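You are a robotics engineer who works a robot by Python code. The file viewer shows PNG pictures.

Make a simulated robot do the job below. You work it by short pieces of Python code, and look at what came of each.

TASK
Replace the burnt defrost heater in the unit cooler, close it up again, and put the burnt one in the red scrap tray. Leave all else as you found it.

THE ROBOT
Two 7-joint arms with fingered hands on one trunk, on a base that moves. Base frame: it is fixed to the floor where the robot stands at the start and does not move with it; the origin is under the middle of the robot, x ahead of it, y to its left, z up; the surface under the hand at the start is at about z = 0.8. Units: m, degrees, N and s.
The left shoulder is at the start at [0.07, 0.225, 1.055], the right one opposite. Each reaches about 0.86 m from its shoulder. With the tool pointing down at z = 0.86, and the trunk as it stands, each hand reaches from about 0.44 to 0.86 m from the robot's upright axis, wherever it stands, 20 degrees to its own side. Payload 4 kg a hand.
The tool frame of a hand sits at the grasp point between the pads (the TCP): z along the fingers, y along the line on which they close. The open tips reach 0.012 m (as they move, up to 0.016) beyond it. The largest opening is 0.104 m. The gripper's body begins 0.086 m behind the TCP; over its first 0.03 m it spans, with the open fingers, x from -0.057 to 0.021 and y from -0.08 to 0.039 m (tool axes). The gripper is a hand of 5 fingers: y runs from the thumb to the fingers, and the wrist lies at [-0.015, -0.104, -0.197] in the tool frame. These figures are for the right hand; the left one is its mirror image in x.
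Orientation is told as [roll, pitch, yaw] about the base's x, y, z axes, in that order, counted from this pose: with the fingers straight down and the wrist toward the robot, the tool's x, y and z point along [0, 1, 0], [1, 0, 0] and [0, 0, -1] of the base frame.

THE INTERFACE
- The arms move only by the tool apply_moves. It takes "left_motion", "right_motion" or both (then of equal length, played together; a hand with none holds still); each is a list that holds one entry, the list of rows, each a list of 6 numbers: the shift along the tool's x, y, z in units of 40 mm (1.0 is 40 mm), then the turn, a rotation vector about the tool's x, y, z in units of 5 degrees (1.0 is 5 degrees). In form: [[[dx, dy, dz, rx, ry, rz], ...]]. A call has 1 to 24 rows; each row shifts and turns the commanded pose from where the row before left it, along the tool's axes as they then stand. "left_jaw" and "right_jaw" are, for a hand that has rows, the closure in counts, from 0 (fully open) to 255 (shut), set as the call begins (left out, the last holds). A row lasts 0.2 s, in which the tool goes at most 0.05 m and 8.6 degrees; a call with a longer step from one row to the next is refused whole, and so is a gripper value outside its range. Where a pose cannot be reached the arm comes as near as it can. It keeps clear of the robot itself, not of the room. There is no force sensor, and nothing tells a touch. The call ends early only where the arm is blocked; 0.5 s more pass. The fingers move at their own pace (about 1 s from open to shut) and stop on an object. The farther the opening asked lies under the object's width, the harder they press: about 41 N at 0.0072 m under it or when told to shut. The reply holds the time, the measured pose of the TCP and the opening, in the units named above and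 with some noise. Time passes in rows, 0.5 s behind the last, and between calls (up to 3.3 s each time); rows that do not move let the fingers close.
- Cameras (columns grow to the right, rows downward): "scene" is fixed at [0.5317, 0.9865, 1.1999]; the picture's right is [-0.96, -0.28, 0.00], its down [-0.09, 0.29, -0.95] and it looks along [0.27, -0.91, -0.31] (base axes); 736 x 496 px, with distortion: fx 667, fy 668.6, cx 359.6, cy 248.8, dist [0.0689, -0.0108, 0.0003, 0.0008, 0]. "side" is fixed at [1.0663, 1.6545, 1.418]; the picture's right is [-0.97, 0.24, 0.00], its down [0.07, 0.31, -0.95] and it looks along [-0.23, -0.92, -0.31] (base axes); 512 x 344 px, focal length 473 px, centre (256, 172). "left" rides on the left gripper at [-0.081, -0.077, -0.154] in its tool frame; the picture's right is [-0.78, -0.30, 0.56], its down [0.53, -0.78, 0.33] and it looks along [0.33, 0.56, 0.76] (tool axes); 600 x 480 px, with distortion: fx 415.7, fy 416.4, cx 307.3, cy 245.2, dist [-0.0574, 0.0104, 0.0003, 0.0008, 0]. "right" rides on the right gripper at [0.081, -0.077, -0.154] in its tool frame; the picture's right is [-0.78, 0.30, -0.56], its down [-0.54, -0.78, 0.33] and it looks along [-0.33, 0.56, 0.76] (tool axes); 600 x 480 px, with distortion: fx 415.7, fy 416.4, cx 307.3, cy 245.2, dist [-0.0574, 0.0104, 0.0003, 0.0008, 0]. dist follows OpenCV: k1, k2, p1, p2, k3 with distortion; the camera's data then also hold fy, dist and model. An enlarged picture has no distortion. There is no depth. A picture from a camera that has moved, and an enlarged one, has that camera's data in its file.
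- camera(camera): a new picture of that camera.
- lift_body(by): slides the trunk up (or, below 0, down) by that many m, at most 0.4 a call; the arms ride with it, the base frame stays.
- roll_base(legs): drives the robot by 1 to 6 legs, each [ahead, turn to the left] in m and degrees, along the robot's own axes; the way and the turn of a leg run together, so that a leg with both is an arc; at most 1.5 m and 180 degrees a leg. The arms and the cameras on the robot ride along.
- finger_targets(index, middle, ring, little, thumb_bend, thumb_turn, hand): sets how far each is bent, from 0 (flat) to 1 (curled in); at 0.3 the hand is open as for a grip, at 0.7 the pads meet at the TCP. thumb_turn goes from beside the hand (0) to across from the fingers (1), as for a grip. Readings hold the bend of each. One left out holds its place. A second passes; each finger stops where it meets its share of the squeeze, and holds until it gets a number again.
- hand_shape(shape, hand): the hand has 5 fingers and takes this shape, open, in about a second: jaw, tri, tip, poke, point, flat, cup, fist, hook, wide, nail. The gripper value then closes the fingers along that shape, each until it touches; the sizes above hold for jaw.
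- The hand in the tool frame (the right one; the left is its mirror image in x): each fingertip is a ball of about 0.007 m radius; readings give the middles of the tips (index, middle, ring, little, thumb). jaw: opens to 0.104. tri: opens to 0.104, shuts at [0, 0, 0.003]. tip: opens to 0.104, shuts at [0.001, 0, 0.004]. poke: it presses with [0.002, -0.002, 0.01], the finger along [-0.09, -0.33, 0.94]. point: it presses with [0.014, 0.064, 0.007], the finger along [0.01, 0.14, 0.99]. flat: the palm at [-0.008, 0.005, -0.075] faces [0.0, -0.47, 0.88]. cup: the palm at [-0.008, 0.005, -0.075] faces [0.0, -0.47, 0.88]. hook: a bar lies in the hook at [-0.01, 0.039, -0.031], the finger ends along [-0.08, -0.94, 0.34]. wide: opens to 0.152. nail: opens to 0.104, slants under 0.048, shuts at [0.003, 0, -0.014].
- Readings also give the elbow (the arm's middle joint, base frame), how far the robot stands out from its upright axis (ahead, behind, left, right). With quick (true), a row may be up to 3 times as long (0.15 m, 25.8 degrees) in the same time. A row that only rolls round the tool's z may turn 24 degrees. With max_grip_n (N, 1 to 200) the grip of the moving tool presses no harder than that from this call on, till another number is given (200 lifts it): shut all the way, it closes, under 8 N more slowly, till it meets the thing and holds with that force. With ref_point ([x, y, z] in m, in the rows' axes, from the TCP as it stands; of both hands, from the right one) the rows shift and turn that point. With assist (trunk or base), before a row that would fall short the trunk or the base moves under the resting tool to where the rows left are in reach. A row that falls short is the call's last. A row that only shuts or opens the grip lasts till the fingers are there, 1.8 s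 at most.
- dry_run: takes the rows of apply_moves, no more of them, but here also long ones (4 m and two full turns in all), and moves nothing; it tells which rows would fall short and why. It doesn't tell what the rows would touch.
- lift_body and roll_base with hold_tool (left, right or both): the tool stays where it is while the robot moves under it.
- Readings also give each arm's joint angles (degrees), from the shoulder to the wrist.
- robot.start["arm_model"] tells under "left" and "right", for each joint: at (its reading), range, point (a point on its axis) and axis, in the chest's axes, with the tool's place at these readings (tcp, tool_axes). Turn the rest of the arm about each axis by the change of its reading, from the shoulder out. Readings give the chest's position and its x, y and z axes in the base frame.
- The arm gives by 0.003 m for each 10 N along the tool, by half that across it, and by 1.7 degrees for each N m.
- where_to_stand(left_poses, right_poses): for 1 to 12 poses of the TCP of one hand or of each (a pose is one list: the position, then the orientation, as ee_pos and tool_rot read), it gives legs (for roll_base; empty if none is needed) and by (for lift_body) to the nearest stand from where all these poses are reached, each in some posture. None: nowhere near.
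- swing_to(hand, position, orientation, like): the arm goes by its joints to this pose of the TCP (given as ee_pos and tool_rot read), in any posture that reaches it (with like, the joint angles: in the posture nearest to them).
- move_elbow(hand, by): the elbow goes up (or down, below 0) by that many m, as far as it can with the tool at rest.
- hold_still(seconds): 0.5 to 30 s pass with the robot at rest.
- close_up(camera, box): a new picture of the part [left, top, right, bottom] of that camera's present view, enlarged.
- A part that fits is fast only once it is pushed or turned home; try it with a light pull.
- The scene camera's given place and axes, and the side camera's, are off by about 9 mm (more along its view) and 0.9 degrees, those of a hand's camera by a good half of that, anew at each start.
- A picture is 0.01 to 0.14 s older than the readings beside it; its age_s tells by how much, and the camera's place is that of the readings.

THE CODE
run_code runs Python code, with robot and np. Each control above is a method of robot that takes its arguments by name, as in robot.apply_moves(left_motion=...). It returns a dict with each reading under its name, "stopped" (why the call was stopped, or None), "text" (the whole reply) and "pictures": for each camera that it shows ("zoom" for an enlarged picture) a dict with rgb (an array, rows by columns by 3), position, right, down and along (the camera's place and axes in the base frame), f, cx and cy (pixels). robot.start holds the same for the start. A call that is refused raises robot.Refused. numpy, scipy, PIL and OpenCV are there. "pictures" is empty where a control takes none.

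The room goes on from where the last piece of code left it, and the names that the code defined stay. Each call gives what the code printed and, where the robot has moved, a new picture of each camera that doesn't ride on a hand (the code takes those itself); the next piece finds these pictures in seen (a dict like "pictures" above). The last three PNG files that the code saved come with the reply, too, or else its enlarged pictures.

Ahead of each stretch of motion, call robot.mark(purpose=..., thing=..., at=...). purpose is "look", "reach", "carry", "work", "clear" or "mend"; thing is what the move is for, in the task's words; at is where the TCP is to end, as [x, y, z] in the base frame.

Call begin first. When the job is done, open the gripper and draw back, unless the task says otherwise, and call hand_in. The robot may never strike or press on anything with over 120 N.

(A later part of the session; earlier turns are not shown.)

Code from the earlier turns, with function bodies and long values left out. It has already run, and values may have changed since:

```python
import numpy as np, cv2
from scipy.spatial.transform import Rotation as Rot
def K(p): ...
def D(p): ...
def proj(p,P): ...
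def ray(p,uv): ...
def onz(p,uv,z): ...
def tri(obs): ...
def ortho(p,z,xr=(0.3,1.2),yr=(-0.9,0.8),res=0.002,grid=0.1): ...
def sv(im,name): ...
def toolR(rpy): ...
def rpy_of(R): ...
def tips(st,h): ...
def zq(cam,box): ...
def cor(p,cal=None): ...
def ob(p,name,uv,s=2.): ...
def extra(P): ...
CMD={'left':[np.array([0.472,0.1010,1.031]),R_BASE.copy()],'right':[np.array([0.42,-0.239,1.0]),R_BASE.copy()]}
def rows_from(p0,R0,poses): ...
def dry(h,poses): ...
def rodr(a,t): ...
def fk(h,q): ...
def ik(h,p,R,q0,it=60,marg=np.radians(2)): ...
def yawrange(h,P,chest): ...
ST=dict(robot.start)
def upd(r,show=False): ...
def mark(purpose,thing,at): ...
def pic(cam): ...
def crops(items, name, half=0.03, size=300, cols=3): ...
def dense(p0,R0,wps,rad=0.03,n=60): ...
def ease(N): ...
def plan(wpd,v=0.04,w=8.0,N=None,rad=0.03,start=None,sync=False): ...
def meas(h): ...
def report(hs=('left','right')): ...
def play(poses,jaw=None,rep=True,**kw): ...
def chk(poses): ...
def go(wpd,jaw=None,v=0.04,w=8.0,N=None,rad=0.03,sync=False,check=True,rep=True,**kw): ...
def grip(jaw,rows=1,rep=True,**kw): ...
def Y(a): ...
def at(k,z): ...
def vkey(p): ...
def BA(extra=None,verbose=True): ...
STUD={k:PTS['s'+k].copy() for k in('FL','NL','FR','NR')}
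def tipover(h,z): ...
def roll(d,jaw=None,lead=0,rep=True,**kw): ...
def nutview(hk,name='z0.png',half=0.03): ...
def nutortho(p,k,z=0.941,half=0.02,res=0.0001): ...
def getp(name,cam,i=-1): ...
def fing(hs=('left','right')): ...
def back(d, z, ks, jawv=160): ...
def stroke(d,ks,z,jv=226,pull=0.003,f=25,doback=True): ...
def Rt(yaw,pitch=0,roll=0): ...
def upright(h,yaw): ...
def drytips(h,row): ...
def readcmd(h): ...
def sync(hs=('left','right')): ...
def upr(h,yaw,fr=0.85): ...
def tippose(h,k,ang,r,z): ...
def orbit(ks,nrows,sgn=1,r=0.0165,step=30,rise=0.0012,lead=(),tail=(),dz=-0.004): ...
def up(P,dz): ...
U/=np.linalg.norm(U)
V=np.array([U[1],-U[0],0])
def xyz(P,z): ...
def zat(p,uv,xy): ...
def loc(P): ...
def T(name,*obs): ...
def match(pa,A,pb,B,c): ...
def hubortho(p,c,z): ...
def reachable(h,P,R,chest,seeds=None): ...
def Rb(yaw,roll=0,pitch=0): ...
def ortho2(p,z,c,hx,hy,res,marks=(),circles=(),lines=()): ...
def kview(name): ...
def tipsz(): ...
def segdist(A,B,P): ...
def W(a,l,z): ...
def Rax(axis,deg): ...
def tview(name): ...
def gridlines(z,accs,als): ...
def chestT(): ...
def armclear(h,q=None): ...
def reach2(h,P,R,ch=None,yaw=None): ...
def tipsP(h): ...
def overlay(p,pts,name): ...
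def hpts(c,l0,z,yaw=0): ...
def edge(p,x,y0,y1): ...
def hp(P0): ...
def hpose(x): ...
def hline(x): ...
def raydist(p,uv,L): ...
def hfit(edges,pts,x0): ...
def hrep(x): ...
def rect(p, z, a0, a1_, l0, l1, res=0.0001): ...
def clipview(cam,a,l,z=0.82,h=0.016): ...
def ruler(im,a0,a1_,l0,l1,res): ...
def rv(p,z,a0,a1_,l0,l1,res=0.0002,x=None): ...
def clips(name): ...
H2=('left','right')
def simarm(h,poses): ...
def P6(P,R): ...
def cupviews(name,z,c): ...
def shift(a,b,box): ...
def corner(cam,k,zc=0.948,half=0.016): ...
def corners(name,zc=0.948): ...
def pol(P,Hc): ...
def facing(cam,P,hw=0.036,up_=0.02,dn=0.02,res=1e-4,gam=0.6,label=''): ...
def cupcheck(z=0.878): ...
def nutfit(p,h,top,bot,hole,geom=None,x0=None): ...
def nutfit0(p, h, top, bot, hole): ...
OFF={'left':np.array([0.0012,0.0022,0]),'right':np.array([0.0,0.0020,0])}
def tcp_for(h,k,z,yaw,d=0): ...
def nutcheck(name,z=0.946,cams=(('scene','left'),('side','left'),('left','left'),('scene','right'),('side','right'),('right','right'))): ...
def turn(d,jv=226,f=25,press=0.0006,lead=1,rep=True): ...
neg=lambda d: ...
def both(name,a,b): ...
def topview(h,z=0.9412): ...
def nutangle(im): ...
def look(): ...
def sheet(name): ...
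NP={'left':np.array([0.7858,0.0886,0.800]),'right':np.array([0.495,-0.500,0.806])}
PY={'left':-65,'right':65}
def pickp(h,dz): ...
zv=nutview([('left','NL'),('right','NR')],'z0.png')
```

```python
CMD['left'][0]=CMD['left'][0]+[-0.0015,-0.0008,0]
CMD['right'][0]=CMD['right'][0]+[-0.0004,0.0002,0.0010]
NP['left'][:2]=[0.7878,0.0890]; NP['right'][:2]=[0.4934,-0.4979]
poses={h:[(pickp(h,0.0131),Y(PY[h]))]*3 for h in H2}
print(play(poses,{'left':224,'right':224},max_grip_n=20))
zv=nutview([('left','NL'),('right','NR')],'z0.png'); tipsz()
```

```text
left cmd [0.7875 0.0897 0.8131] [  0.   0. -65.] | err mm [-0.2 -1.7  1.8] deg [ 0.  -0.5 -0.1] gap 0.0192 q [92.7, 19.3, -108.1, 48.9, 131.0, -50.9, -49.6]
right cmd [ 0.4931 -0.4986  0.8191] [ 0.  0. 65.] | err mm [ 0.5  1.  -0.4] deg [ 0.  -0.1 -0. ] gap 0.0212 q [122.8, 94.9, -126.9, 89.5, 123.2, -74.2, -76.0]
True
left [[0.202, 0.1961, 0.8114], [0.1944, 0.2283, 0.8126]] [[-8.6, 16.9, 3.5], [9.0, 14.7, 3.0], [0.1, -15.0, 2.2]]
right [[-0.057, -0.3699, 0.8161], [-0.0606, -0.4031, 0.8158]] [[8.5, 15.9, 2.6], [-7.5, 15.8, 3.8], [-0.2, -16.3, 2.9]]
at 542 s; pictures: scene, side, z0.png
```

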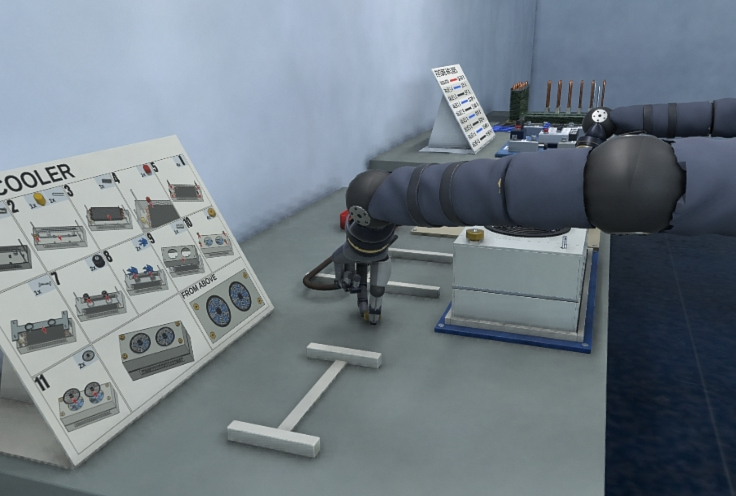

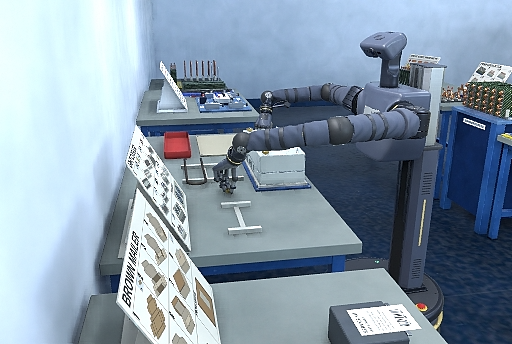

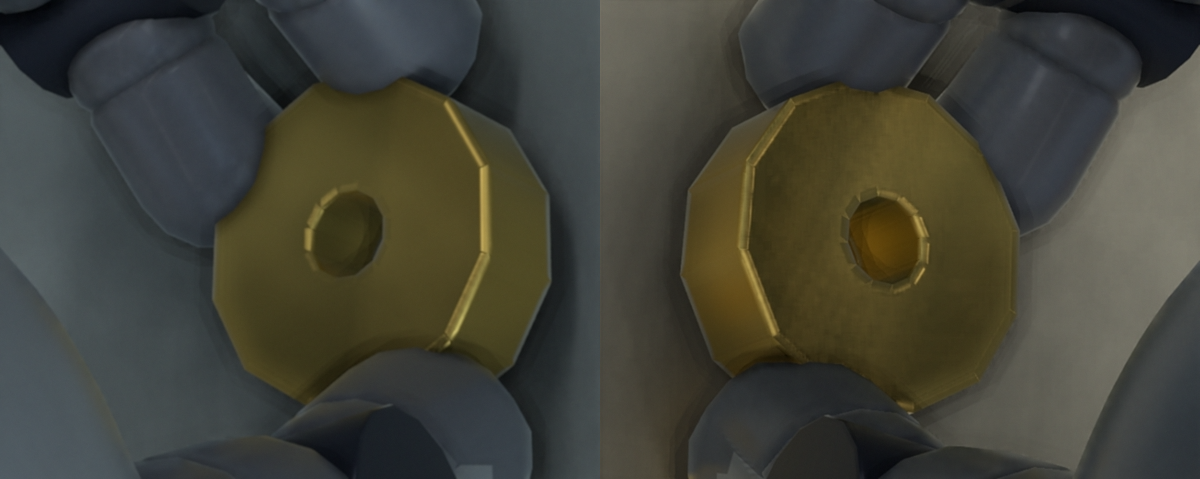

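```python
mark('mend','near left cover nut',pickp('left',0.012))
print(play({'left':[tuple(CMD['left']),(pickp('left',0.0121),Y(-65))]},{'left':172}))
zv=nutview([('left','NL')],'z0.png'); tipsz(); print(ST['chest position'])
```

```text
left cmd [0.7875 0.0897 0.8121] [  0.   0. -65.] | err mm [ 0.8 -0.7  1. ] deg [ 0.  -0.5 -0.1] gap 0.0325 q [92.6, 19.3, -108.1, 48.9, 130.9, -50.8, -49.6]
True
left [[0.2068, 0.192, 0.8091], [0.1908, 0.2378, 0.8103]] [[-7.7, 23.2, 4.0], [9.2, 24.0, 3.0], [0.1, -24.6, 2.7]]
right [[-0.0569, -0.3698, 0.8163], [-0.0606, -0.403, 0.816]] [[8.5, 15.9, 2.6], [-8.8, 15.1, 3.1], [-0.2, -16.3, 2.9]]
[0.0895, 0.0002, 1.0569]
at 543 s; pictures: scene, side, z0.png
```

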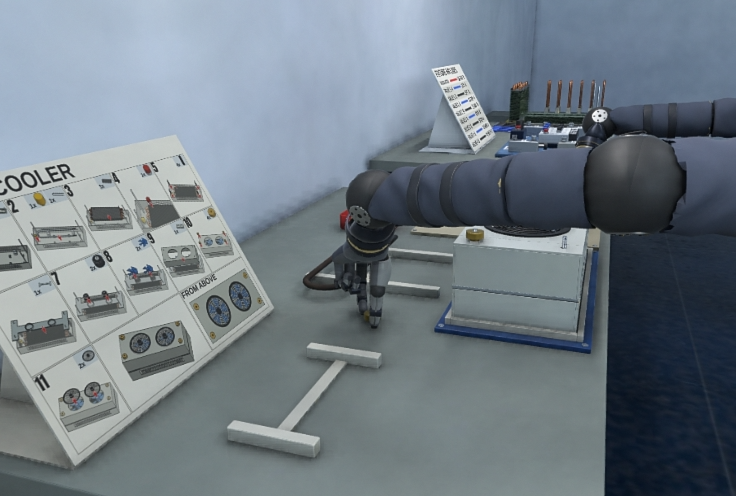

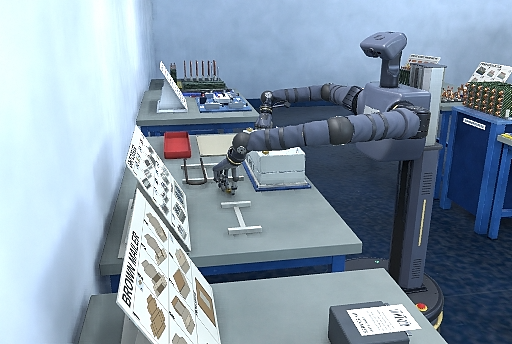

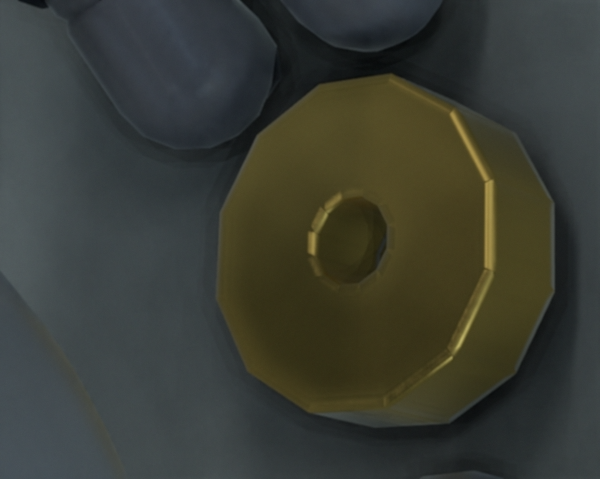

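```python
X=onz(cor(zv[0]),(351,239),0.8127)[0]; p,R=meas('left'); o=R.T@(X-p); print(X,np.round(o*1000,1))
CMD['left'][0]=CMD['left'][0]+[0.0005,-0.0007,0.0008]
tgt=xyz(X,0.8121)-Y(-65)@np.array([0.0008,0.0012,0]); print(tgt,CMD['left'][0])
print(play({'left':[(tgt,Y(-65))]*3},{'left':224},max_grip_n=20))
zv=nutview([('left','NL'),('right','NR')],'z0.png'); tipsz()
```

```text
[0.7875 0.0893 0.8127] [-0.6 -0.6  0.4]
[0.7862 0.09   0.8121] [0.788  0.089  0.8129]
left cmd [0.7862 0.09   0.8121] [  0.   0. -65.] | err mm [0.6 1.3 1. ] deg [ 0.  -0.5 -0.1] gap 0.0188 q [92.7, 19.8, -108.2, 49.8, 130.7, -50.4, -49.2]
True
left [[0.2016, 0.198, 0.8087], [0.1932, 0.2312, 0.8109]] [[-9.0, 18.2, 4.4], [10.0, 15.8, 4.4], [-0.5, -14.9, 2.1]]
right [[-0.0569, -0.3698, 0.8163], [-0.0606, -0.403, 0.816]] [[8.5, 15.9, 2.6], [-8.8, 15.1, 3.1], [-0.2, -16.3, 2.9]]
at 544 s; pictures: scene, side, z0.png
```

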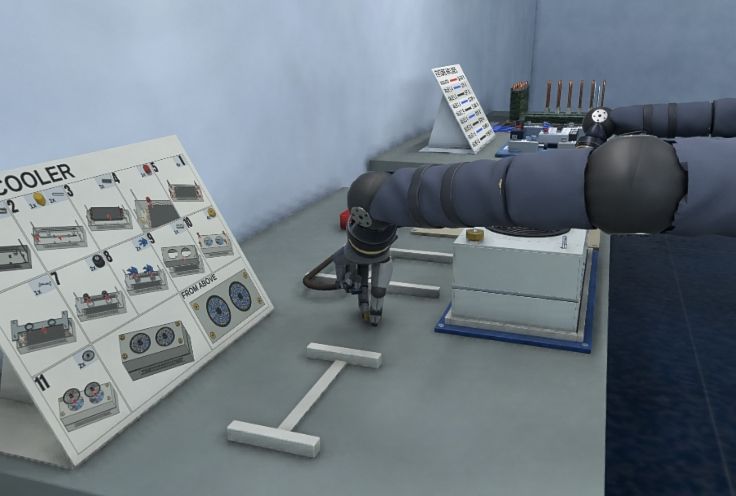

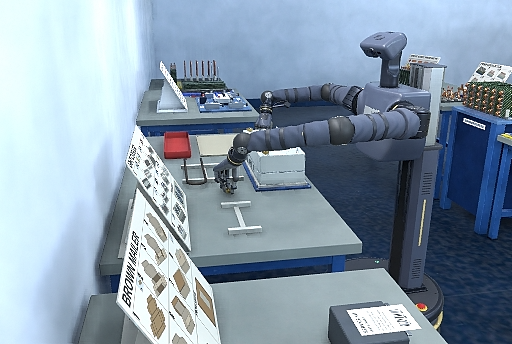

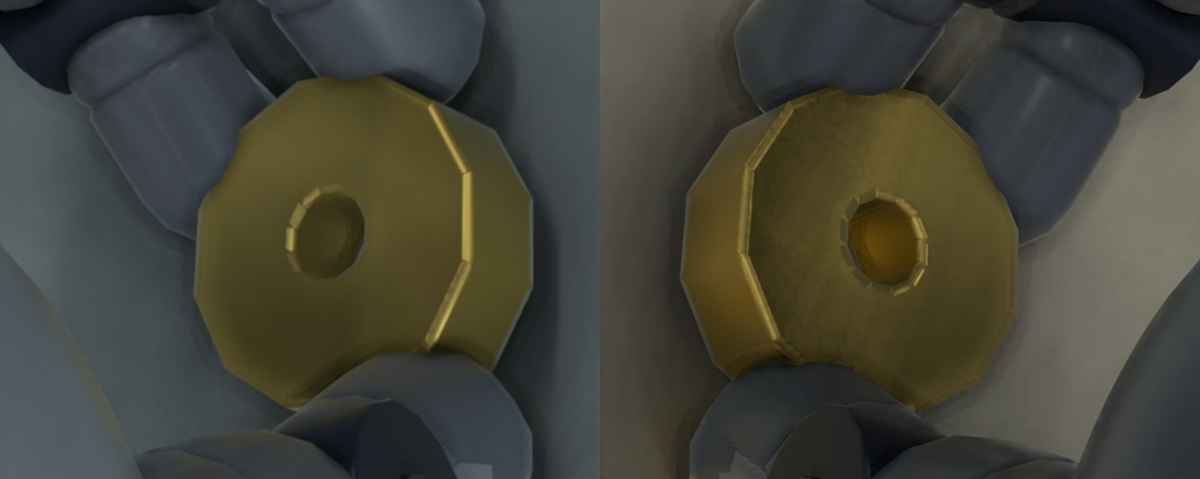

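```python
for h,z_,uv,zt in (('left',zv[0],(327,233),0.8127),('right',zv[1],(285,241),0.8187)):
    X=onz(cor(z_),uv,zt)[0]; p,R=meas(h); o=R.T@(X-p); print(h,X,'tool',np.round(o*1000,1))
KS={'left':'NL','right':'NR'}; YAW={'left':100.,'right':198.}
print(OFF)
wp={'left':[(up(CMD['left'][0],0.03),Y(-65),0.01),(np.array([0.77,0.088,0.99]),Y(-25),0.05),(np.array([0.56,0.073,0.99]),Y(80),0.03),(tcp_for('left','NL',0.9625,100),Y(100))],
    'right':[(up(CMD['right'][0],0.03),Y(65),0.01),(np.array([0.495,-0.47,0.99]),Y(110),0.05),(np.array([0.502,-0.315,0.99]),Y(182),0.03),(tcp_for('right','NR',0.9625,198),Y(198))]}
poses=plan(wp,v=[0.02,0.04,0.04,0.02],w=8.4); print(len(poses['left']),chk(poses))
for h in H2: s=simarm(h,poses[h]); print(h,[float(x[0]) for x in s[0]],s[1])
```

```text
left [0.7862 0.0895 0.8127] tool [-1.3  1.4  0.4]
right [ 0.494  -0.4964  0.8187] tool [0.1 1.2 0.2]
{'left': array([0.0012, 0.0022, 0.    ]), 'right': array([0.   , 0.002, 0.   ])}
23 True
left [0.1, 0.0, 0.0, 0.1, 0.0, 0.0, 0.0, 0.0, 0.0, 0.0, 0.0, 0.0, 0.1, 0.0, 0.0, 0.0, 0.0, 0.0, 0.0, 0.0, 0.0, 0.0, 0.2] ('elbow', array([0.3358, 0.1403, 1.3233]), 'wrist', array([ 0.531 , -0.0377,  1.1598]), {'FL': np.float64(0.264), 'NL': np.float64(0.241), 'FR': np.float64(0.348), 'NR': np.float64(0.331)})
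right [0.0, 0.0, 0.0, 0.0, 0.0, 0.0, 0.0, 0.0, 0.0, 0.1, 0.0, 0.0, 0.0, 0.0, 0.0, 0.1, 0.0, 0.0, 0.0, 0.0, 0.0, 0.0, 0.1] ('elbow', array([ 0.3595, -0.424 ,  1.2287]), 'wrist', array([ 0.6   , -0.24  ,  1.1597]), {'FL': np.float64(0.373), 'NL': np.float64(0.385), 'FR': np.float64(0.224), 'NR': np.float64(0.235)})
at 544 s; pictures: scene, side
```

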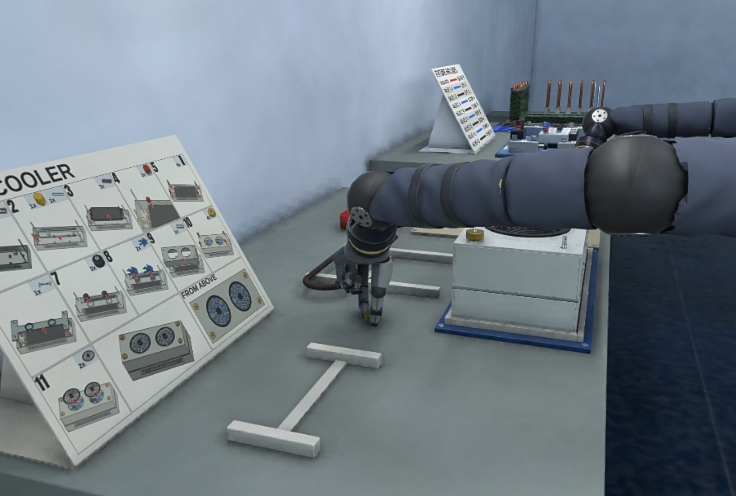

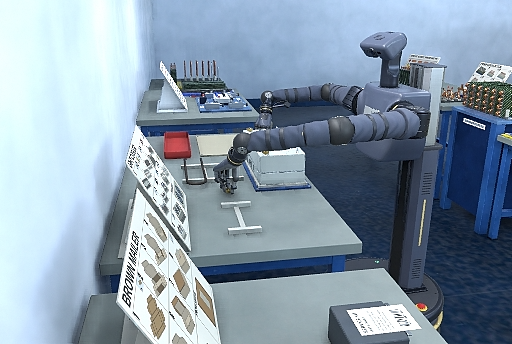

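```python
OFF={'left':np.array([-0.0008,0.0016,0]),'right':np.array([0.0001,0.0015,0])}
wp['left'][-1]=(tcp_for('left','NL',0.9625,100),Y(100)); wp['right'][-1]=(tcp_for('right','NR',0.9625,198),Y(198))
mark('carry','near cover nuts',at('NR',0.9455))
go(wp,None,v=[0.02,0.04,0.04,0.02],w=8.4)
nutcheck('nc.png',0.95); zv=nutview(list(KS.items()),'z0.png')
```

```text
left cmd [0.5256 0.0681 0.9625] [  0.   0. 100.] | err mm [-0.5  0.4 -1.1] deg [ 0.1 -0.3  0.3] gap 0.0171 q [132.7, 3.2, -121.9, 94.5, 128.1, -102.1, 169.7]
right cmd [ 0.5047 -0.2867  0.9625] [   0.    0. -162.] | err mm [ 1.5  1.  -1.4] deg [-0.  -0.2 -0. ] gap 0.0191 q [128.3, 43.0, -125.7, 97.5, 132.5, -113.2, -152.5]
scene NL r.V,r.U [-0.999 -0.044] elev 15.2 dist 0.937
side NL r.V,r.U [-0.965  0.262] elev 15.5 dist 1.744
left NL r.V,r.U [0.488 0.873] elev 56.9 dist 0.197
scene NR r.V,r.U [-1.    -0.031] elev 11.1 dist 1.286
side NR r.V,r.U [-0.976  0.217] elev 12.9 dist 2.081
right NR r.V,r.U [0.439 0.899] elev 56.7 dist 0.205
at 550 s; pictures: scene, side, nc.png, z0.png
```

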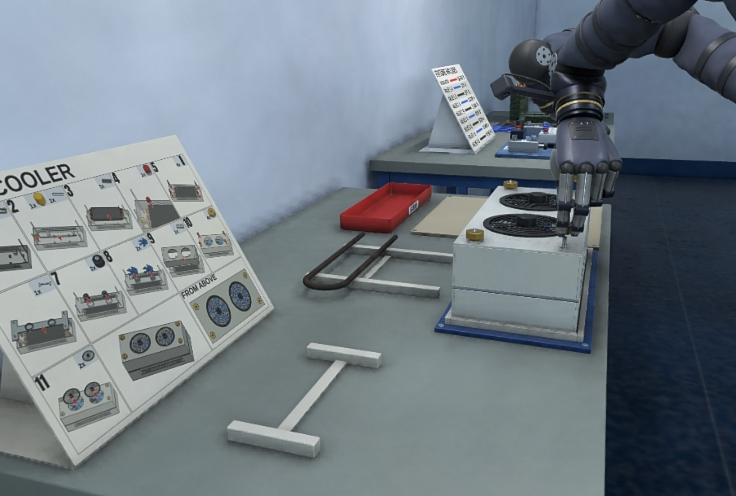

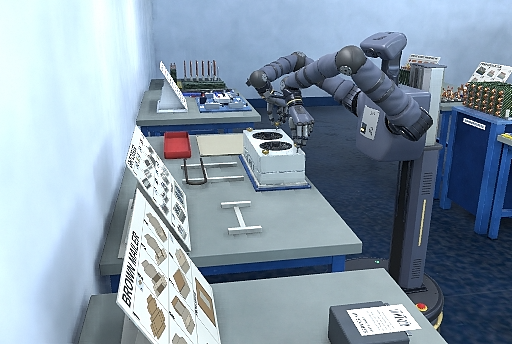

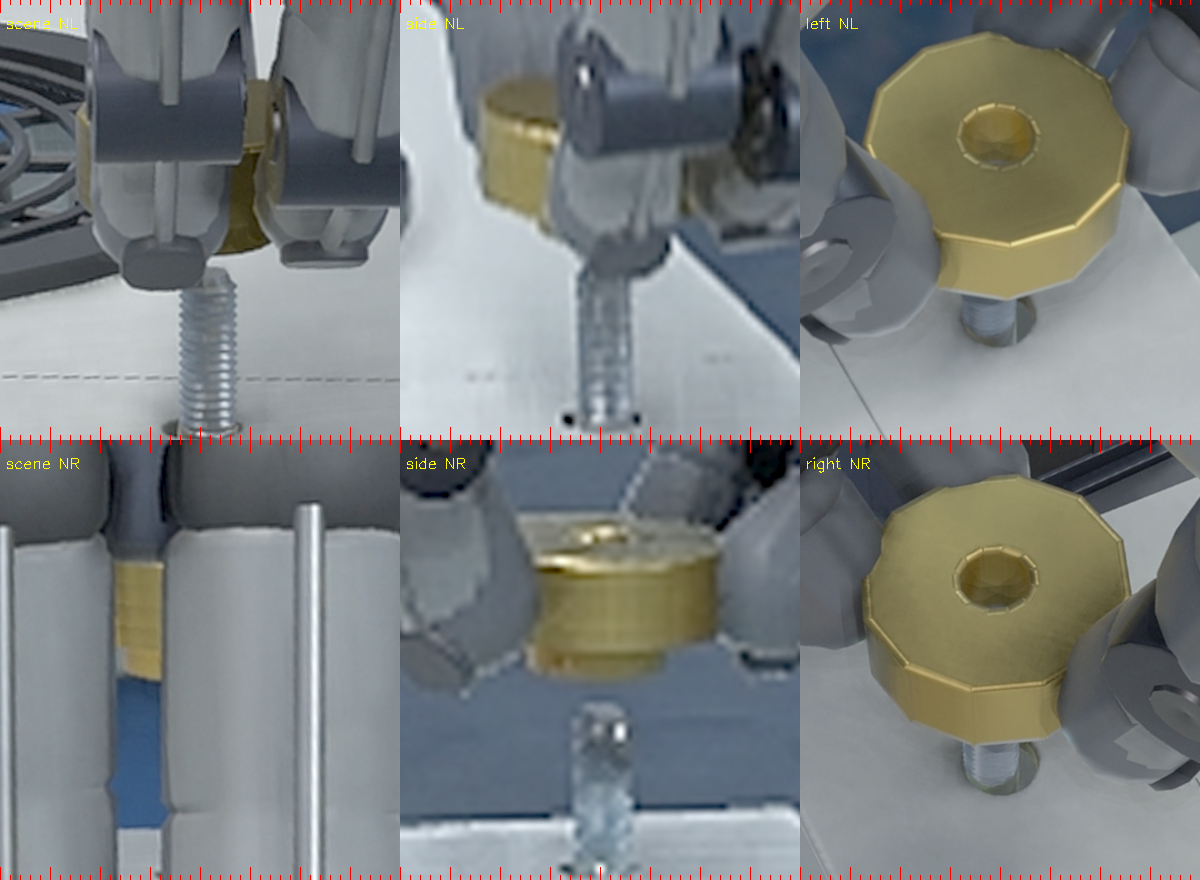

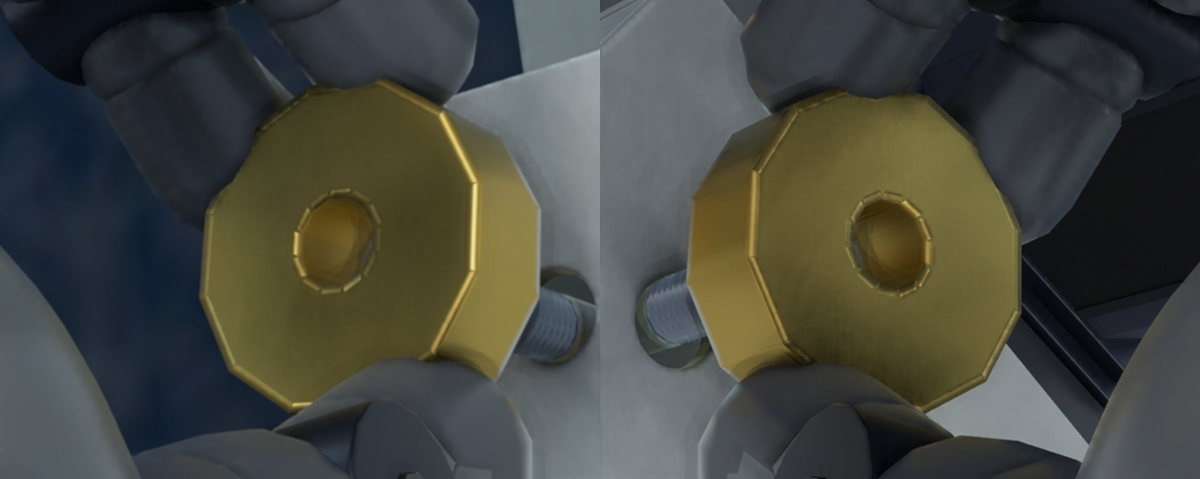

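```python
D={'left':0.0001*V+0.0012*U,'right':0.0008*V+0.0006*U}
for h,z_,uv in (('left',zv[0],(337,241)),('right',zv[1],(290,243))):
    p,R=meas(h); X=onz(cor(z_),uv,p[2]-0.0003)[0]; o=R.T@(X-p); print(h,'tcp',p,'hole',X,'tool',np.round(o*1000,1),'stud est',X-D[h],'STUD',STUD[KS[h]])
print(ST['chest position'])
```

```text
Traceback (most recent call last):
  File "code214", line 3, in <module>
    p,R=meas(h); X=onz(cor(z_),uv,p[2]-0.0003)[0]; o=R.T@(X-p); print(h,'tcp',p,'hole',X,'tool',np.round(o*1000,1),'stud est',X-D[h],'STUD',STUD[KS[h]])
                   ~~~^^^^^^^^^^^^^^^^^^^^^^^^
  File "code6", line 15, in onz
    d=ray(p,uv); o=np.array(p['position']); t=(z-o[2])/d[:,2]; return o+d*t[:,None]
  File "code6", line 12, in ray
    n=cv2.undistortPoints(np.array(uv,float).reshape(-1,1,2),K(p),D(p)).reshape(-1,2)
                                                                  ~^^^
TypeError: 'dict' object is not callable
at 550 s; pictures: none, as the robot has not moved
```

```python
import linecache
src=linecache.getlines('code6'); l=[s for s in src if s.startswith('def D(')]; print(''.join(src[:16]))
DD=D; exec(l[0])
for h,z_,uv in (('left',zv[0],(337,241)),('right',zv[1],(290,243))):
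    p,R=meas(h); X=onz(cor(z_),uv,p[2]-0.0003)[0]; o=R.T@(X-p); print(h,'tcp',p,'hole',X,'tool',np.round(o*1000,1),'stud est',X-DD[h],'STUD',STUD[KS[h]])
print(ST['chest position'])
```

```text
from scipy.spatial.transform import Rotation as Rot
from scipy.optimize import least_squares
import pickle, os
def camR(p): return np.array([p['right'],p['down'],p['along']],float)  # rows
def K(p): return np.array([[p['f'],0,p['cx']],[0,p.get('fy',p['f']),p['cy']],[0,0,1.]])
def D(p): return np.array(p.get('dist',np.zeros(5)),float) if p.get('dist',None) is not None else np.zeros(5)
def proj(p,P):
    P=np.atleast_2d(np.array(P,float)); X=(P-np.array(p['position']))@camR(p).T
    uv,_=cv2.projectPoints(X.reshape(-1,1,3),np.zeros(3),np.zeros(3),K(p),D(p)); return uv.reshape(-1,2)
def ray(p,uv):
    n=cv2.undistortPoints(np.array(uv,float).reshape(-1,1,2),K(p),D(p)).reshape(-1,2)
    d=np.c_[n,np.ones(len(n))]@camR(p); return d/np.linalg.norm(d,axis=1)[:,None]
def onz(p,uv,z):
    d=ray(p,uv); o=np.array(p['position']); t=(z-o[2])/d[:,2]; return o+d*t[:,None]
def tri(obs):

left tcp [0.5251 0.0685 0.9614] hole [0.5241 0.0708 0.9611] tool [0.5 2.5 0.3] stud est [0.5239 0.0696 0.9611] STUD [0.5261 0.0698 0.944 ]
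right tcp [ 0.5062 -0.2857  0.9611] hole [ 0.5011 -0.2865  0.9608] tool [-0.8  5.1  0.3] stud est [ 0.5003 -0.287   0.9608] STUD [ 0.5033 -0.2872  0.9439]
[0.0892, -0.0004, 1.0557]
at 550 s; pictures: none, as the robot has not moved
```

```python
CAMOFF={'left':np.array([-0.081,-0.077,-0.154]),'right':np.array([0.081,-0.077,-0.154])}
def tcpcam(h,p=None):
    p=p or pic(h); return np.array(p['position'])-CMD[h][1]@CAMOFF[h]
for h,z_ in zip(H2,zv):
    print(h,CMD[h][0],'from zoom',tcpcam(h,z_),'now',tcpcam(h),tcpcam(h),z_['position'],z_['along'],z_.get('age_s'))
```

```text
left [0.5256 0.0681 0.9625] from zoom [0.5249 0.07   0.9619] now [0.5249 0.07   0.9619] [0.5249 0.07   0.9619] [0.618  0.0082 1.1159] [-0.4258  0.4857 -0.7634] 0.135
right [ 0.5047 -0.2867  0.9625] from zoom [ 0.5039 -0.2878  0.9628] now [ 0.5039 -0.2878  0.9628] [ 0.5039 -0.2878  0.9628] [ 0.6022 -0.341   1.1168] [-0.6285  0.1488 -0.7635] 0.121
at 550 s; pictures: none, as the robot has not moved
```

```python
for h in H2:
    p,R=readcmd(h); print(h,p,np.round(rpy_of(R),2),'CMD',CMD[h][0],np.round(rpy_of(CMD[h][1]),2))
```

```text
left [0.5246 0.0686 0.961 ] [ -0.41   0.11 100.11] CMD [0.5256 0.0681 0.9625] [  0.   0. 100.]
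right [ 0.5041 -0.2865  0.961 ] [   0.01    0.01 -161.91] CMD [ 0.5047 -0.2867  0.9625] [   0.    0. -162.]
at 550 s; pictures: scene, side
```

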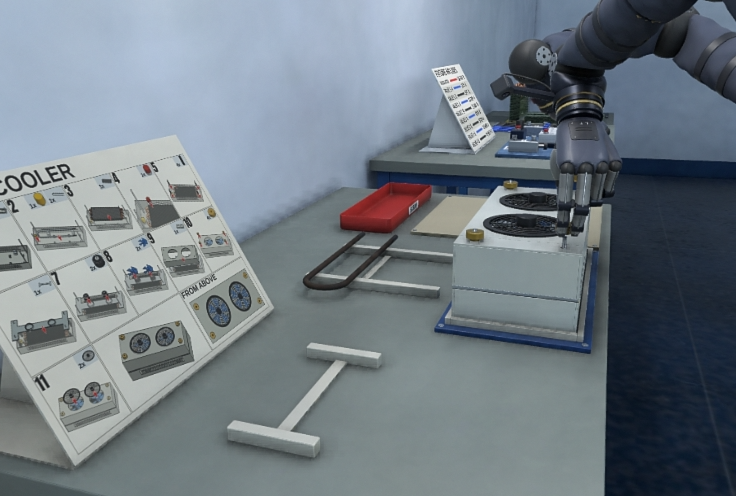

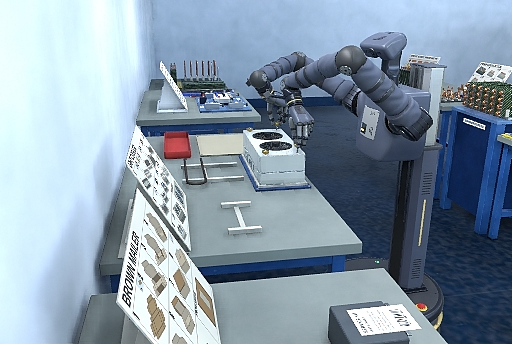

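```python
sync()
STUD['NL'][:2]=[0.5249,0.0692]; STUD['NR'][:2]=[0.5017,-0.2875]
mark('carry','near cover nuts',at('NR',0.9455))
poses={h:[(tcp_for(h,KS[h],z,YAW[h]),Y(YAW[h])) for z in (0.9605,0.9595,0.9575,0.9555,0.9535)] for h in H2}
print(play(poses))
nutcheck('nc.png',0.946); zv=nutview(list(KS.items()),'z0.png')
```

```text
left cmd [0.5244 0.0675 0.9535] [  0.   0. 100.] | err mm [-0.2 -0.7 -0.1] deg [ 0.  -0.2  0.2] gap 0.0171 q [132.6, 2.6, -122.8, 94.9, 128.3, -100.9, 169.8]
right cmd [ 0.5031 -0.2869  0.9535] [   0.    0. -162.] | err mm [ 1.2 -0.9 -0.1] deg [-0.  -0.2 -0. ] gap 0.0187 q [127.6, 43.3, -125.7, 98.2, 132.0, -112.5, -152.3]
True
scene NL r.V,r.U [-0.999 -0.043] elev 15.5 dist 0.939
side NL r.V,r.U [-0.965  0.262] elev 15.6 dist 1.746
left NL r.V,r.U [0.498 0.867] elev 56.2 dist 0.196
scene NR r.V,r.U [-1.   -0.03] elev 11.2 dist 1.287
side NR r.V,r.U [-0.976  0.218] elev 13.0 dist 2.082
right NR r.V,r.U [0.437 0.9  ] elev 55.6 dist 0.201
at 551 s; pictures: scene, side, nc.png, z0.png
```

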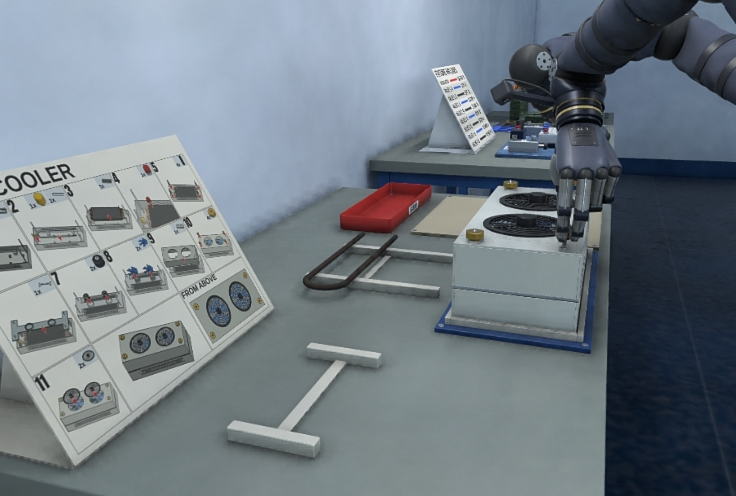

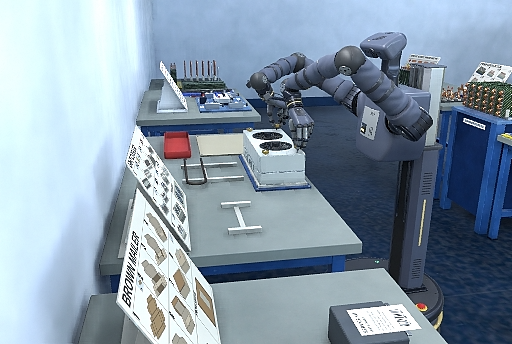

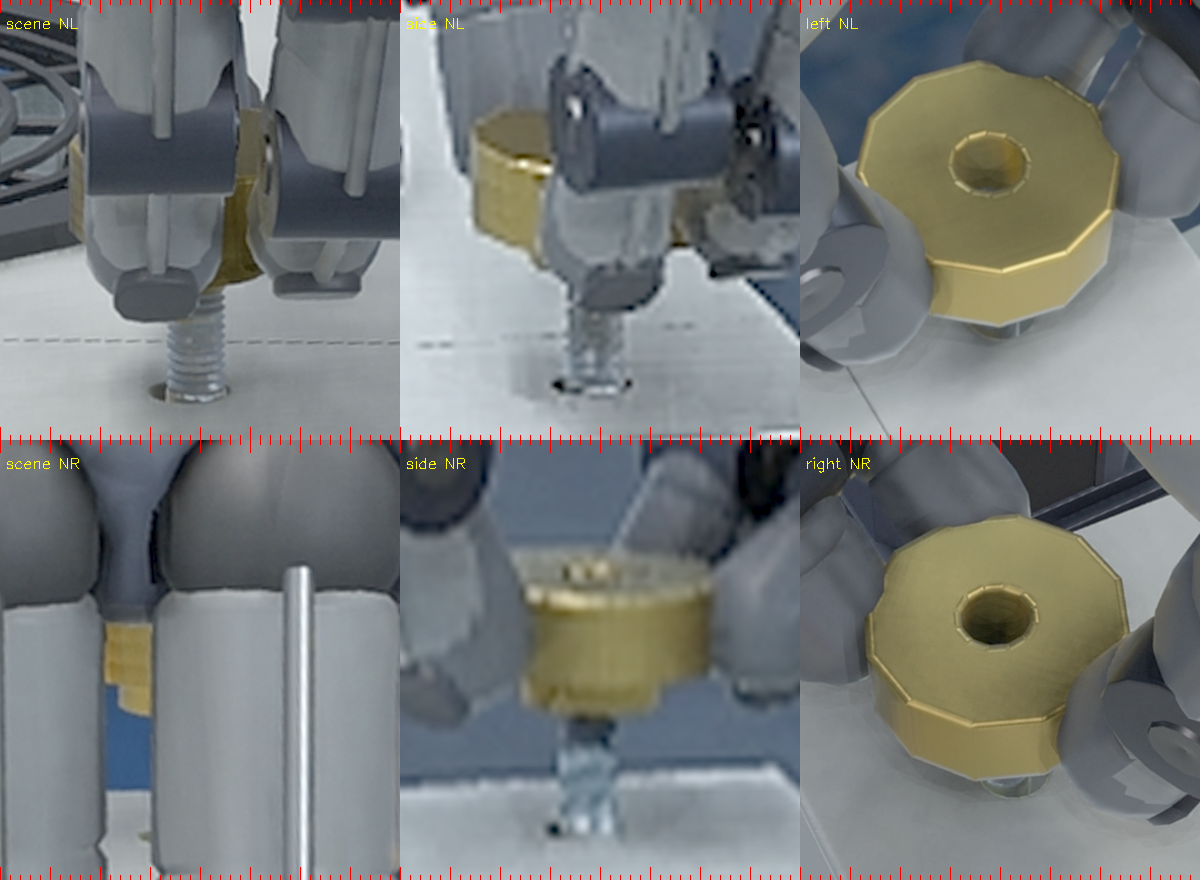

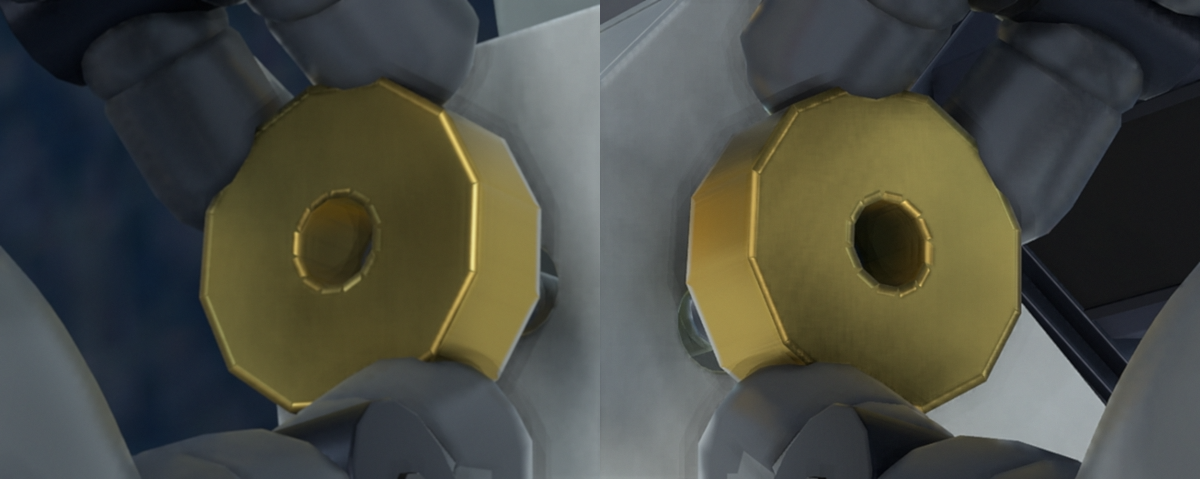

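```python
STUD['NL'][:2]=[0.5252,0.0689]; STUD['NR'][:2]=[0.5026,-0.2879]
poses={h:[(tcp_for(h,KS[h],z,YAW[h]),Y(YAW[h])) for z in (0.9515,0.949,0.947,0.9455)] for h in H2}
print(play(poses))
nutcheck('nc.png',0.942); zv=nutview(list(KS.items()),'z0.png')
```

```text
left cmd [0.5247 0.0672 0.9455] [  0.   0. 100.] | err mm [ 1.8  0.9 -0.2] deg [-0.  -0.3  0.2] gap 0.017 q [131.9, 2.5, -123.1, 95.3, 127.8, -100.0, 170.3]
right cmd [ 0.504  -0.2873  0.9455] [   0.    0. -162.] | err mm [ 0.5  0.5 -0.7] deg [ 0.  -0.1  0. ] gap 0.0176 q [127.5, 43.0, -127.0, 98.5, 131.7, -111.0, -152.8]
True
scene NL r.V,r.U [-0.999 -0.043] elev 15.7 dist 0.94
side NL r.V,r.U [-0.965  0.262] elev 15.7 dist 1.747
left NL r.V,r.U [0.488 0.873] elev 55.4 dist 0.191
scene NR r.V,r.U [-1.    -0.031] elev 11.4 dist 1.288
side NR r.V,r.U [-0.976  0.217] elev 13.1 dist 2.083
right NR r.V,r.U [0.424 0.906] elev 55.2 dist 0.196
at 552 s; pictures: scene, side, nc.png, z0.png
```

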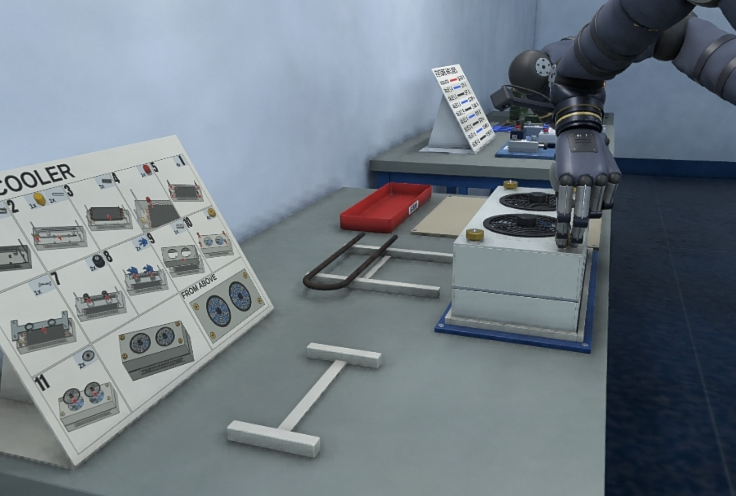

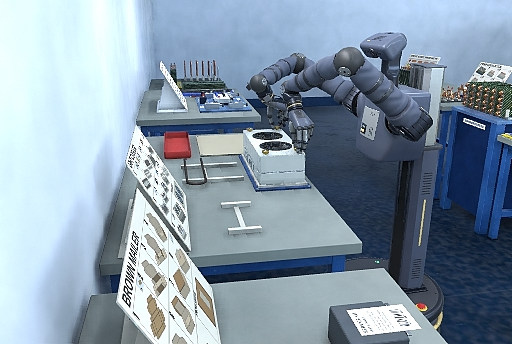

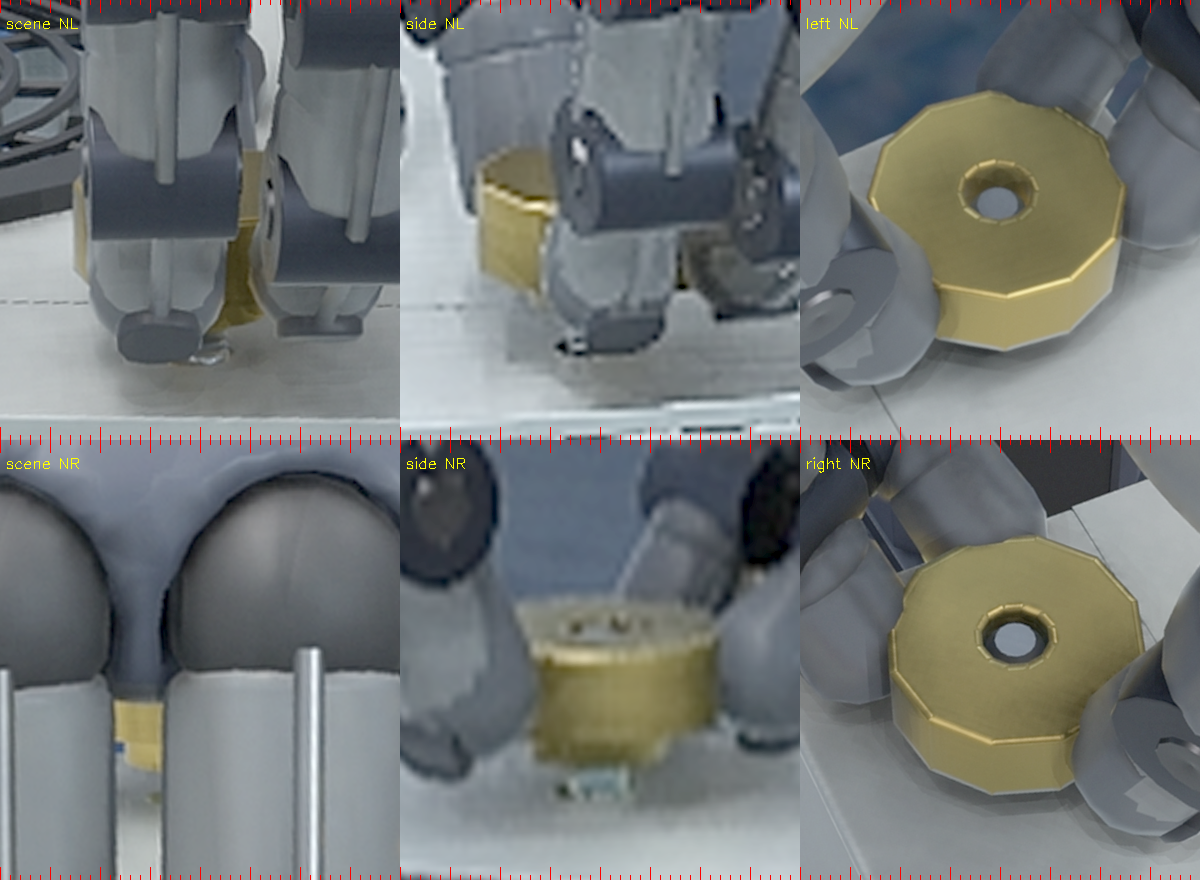

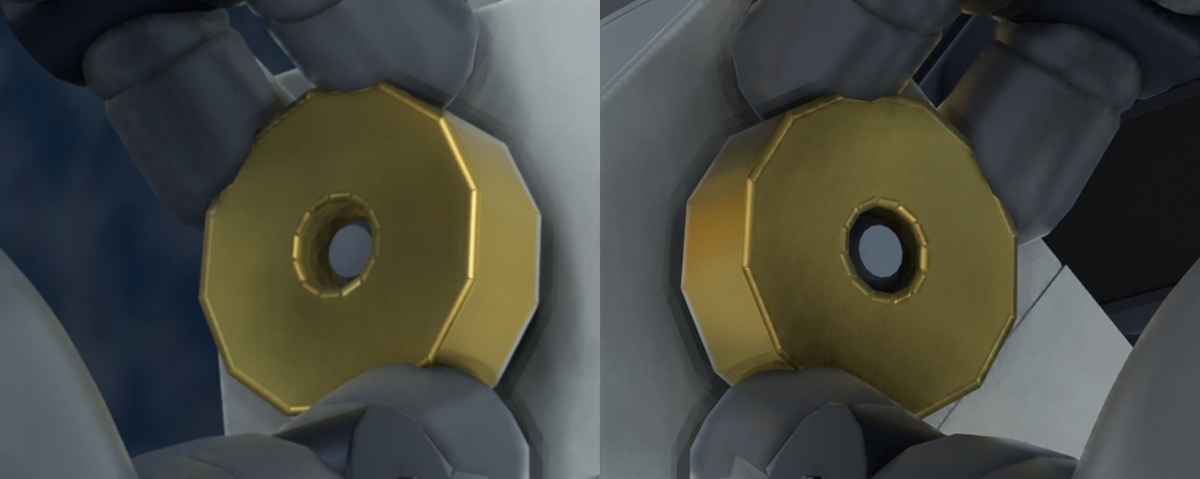

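```python
STUD['NL'][:2]=[0.5255,0.0690]; STUD['NR'][:2]=[0.5026,-0.2877]
mark('work','near cover nuts',at('NR',0.941))
print(play({h:[tuple(CMD[h]),(at(KS[h],0.9455),Y(YAW[h]))] for h in H2},{'left':165,'right':165}))
poses={h:[(CMD[h][0]-[0,0,0.0008],Rot.from_euler('z',-286*(i+1)/12,degrees=True).as_matrix()@CMD[h][1]) for i in range(12)] for h in H2}
print(chk(poses))
print([l for l in ST['text'].split('\n') if 'allow' in l])
TV=[]; look(); sheet('s.png'); nutcheck('nc.png',0.942)
```

```text
left cmd [0.5255 0.069  0.9455] [  0.   0. 100.] | err mm [ 0.4 -0.8 -0.3] deg [-0.1 -0.2  0.2] gap 0.0369 q [131.9, 2.6, -123.2, 95.2, 127.7, -100.1, 170.1]
right cmd [ 0.5026 -0.2877  0.9455] [   0.    0. -162.] | err mm [ 2.1  0.5 -1.2] deg [-0.  -0.2 -0. ] gap 0.0382 q [127.6, 43.2, -127.0, 98.6, 131.6, -111.1, -152.8]
True
True
["left joints allow a turn about the tool's z of: [340.0, -30.0]", "right joints allow a turn about the tool's z of: [320.0, -30.0]"]
yaw {'left': 100.0, 'right': 198.0} nut [(np.float32(19.1), np.float32(0.56)), (np.float32(10.0), np.float32(0.44))] twist [0.2, -0.0]
scene NL r.V,r.U [-0.999 -0.043] elev 15.7 dist 0.94
side NL r.V,r.U [-0.965  0.262] elev 15.7 dist 1.747
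left NL r.V,r.U [0.484 0.875] elev 55.0 dist 0.192
scene NR r.V,r.U [-1.    -0.031] elev 11.4 dist 1.288
side NR r.V,r.U [-0.976  0.217] elev 13.1 dist 2.083
right NR r.V,r.U [0.438 0.899] elev 55.4 dist 0.197
at 554 s; pictures: scene, side, s.png, nc.png
```

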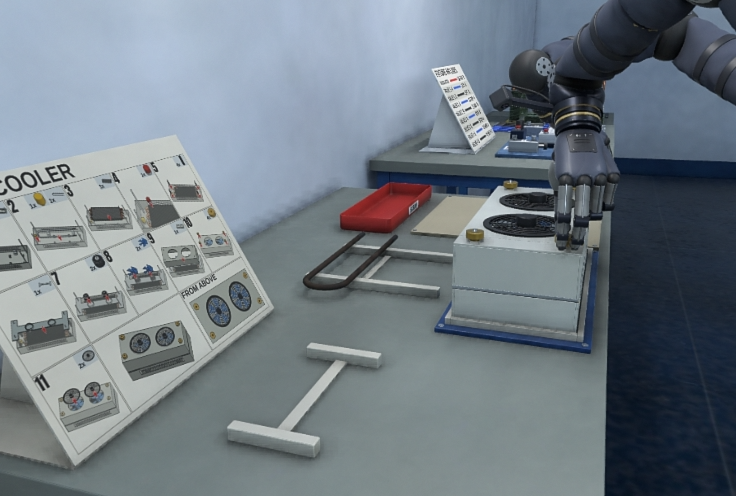

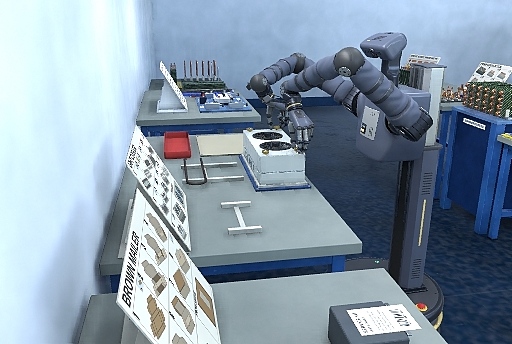

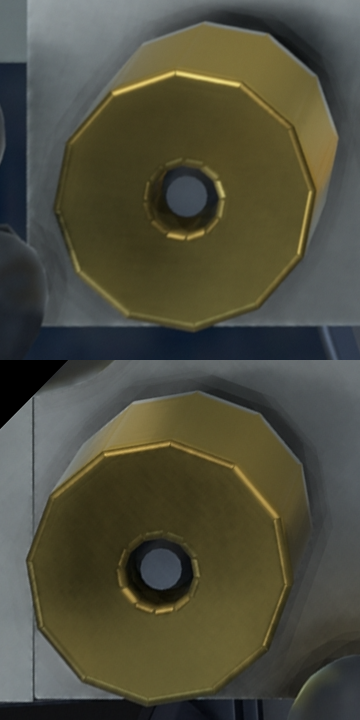

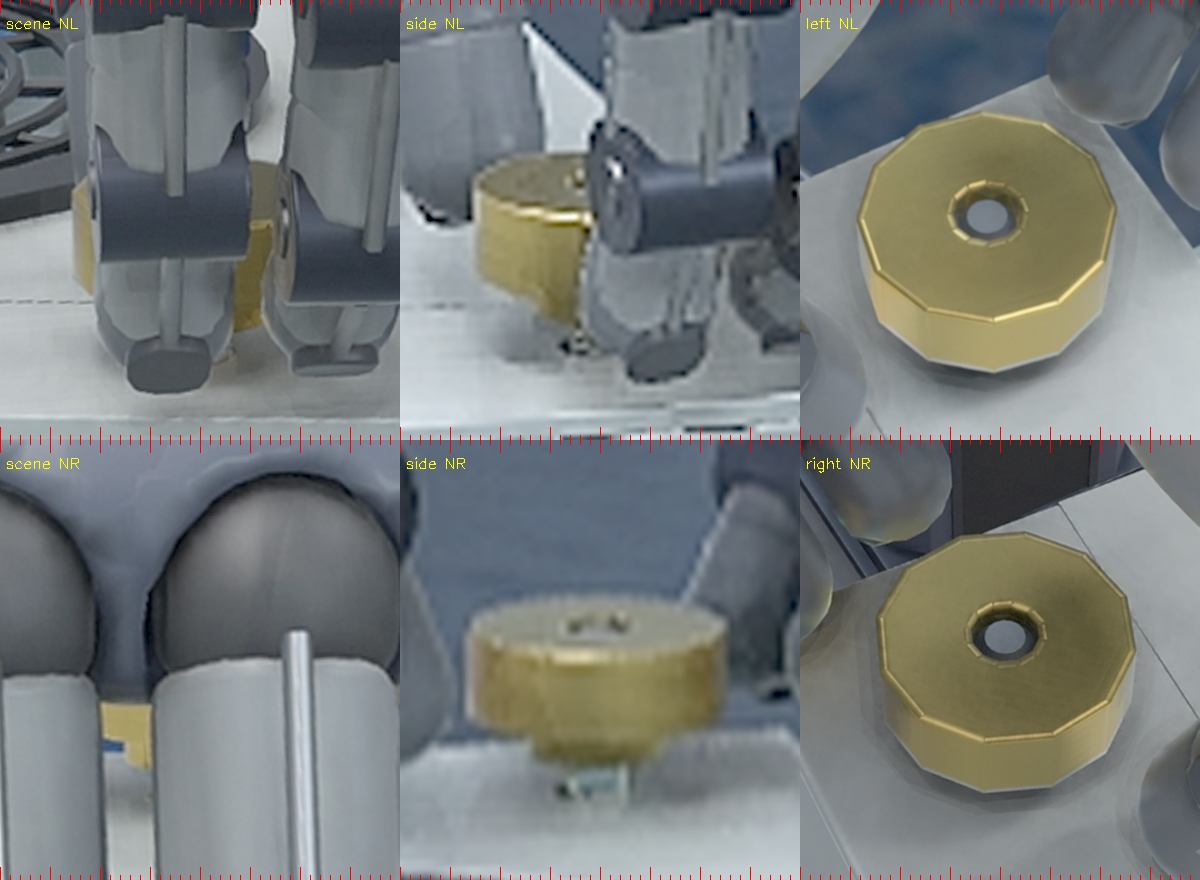

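```python
turn({'left':-286,'right':-286},press=0.0008)
look(); sheet('s.png'); nutcheck('nc.png',0.942)
```

```text
left cmd [0.5255 0.069  0.9447] [  0.   0. 174.] | err mm [ 0.4 -0.6 -0.9] deg [-0.2  0.2  0.1] gap 0.0151 q [101.1, 18.5, -91.0, 81.6, 133.6, -112.3, -114.7]
right cmd [ 0.5026 -0.2877  0.9447] [  0.   0. -88.] | err mm [ 1.7  0.4 -0.9] deg [-0.2 -0.3  0. ] gap 0.0148 q [133.3, 45.8, -123.6, 123.5, 97.9, -108.4, 153.3]
yaw {'left': -186.0, 'right': -88.0} nut [(np.float32(0.8), np.float32(0.44)), (np.float32(24.8), np.float32(0.47))] twist [0.1, 0.0]
scene NL r.V,r.U [-0.999 -0.043] elev 15.7 dist 0.94
side NL r.V,r.U [-0.965  0.262] elev 15.7 dist 1.747
left NL r.V,r.U [-0.712  0.702] elev 54.3 dist 0.191
scene NR r.V,r.U [-1.    -0.031] elev 11.4 dist 1.288
side NR r.V,r.U [-0.976  0.217] elev 13.1 dist 2.083
right NR r.V,r.U [-0.745  0.667] elev 55.0 dist 0.195
at 558 s; pictures: scene, side, s.png, nc.png
```

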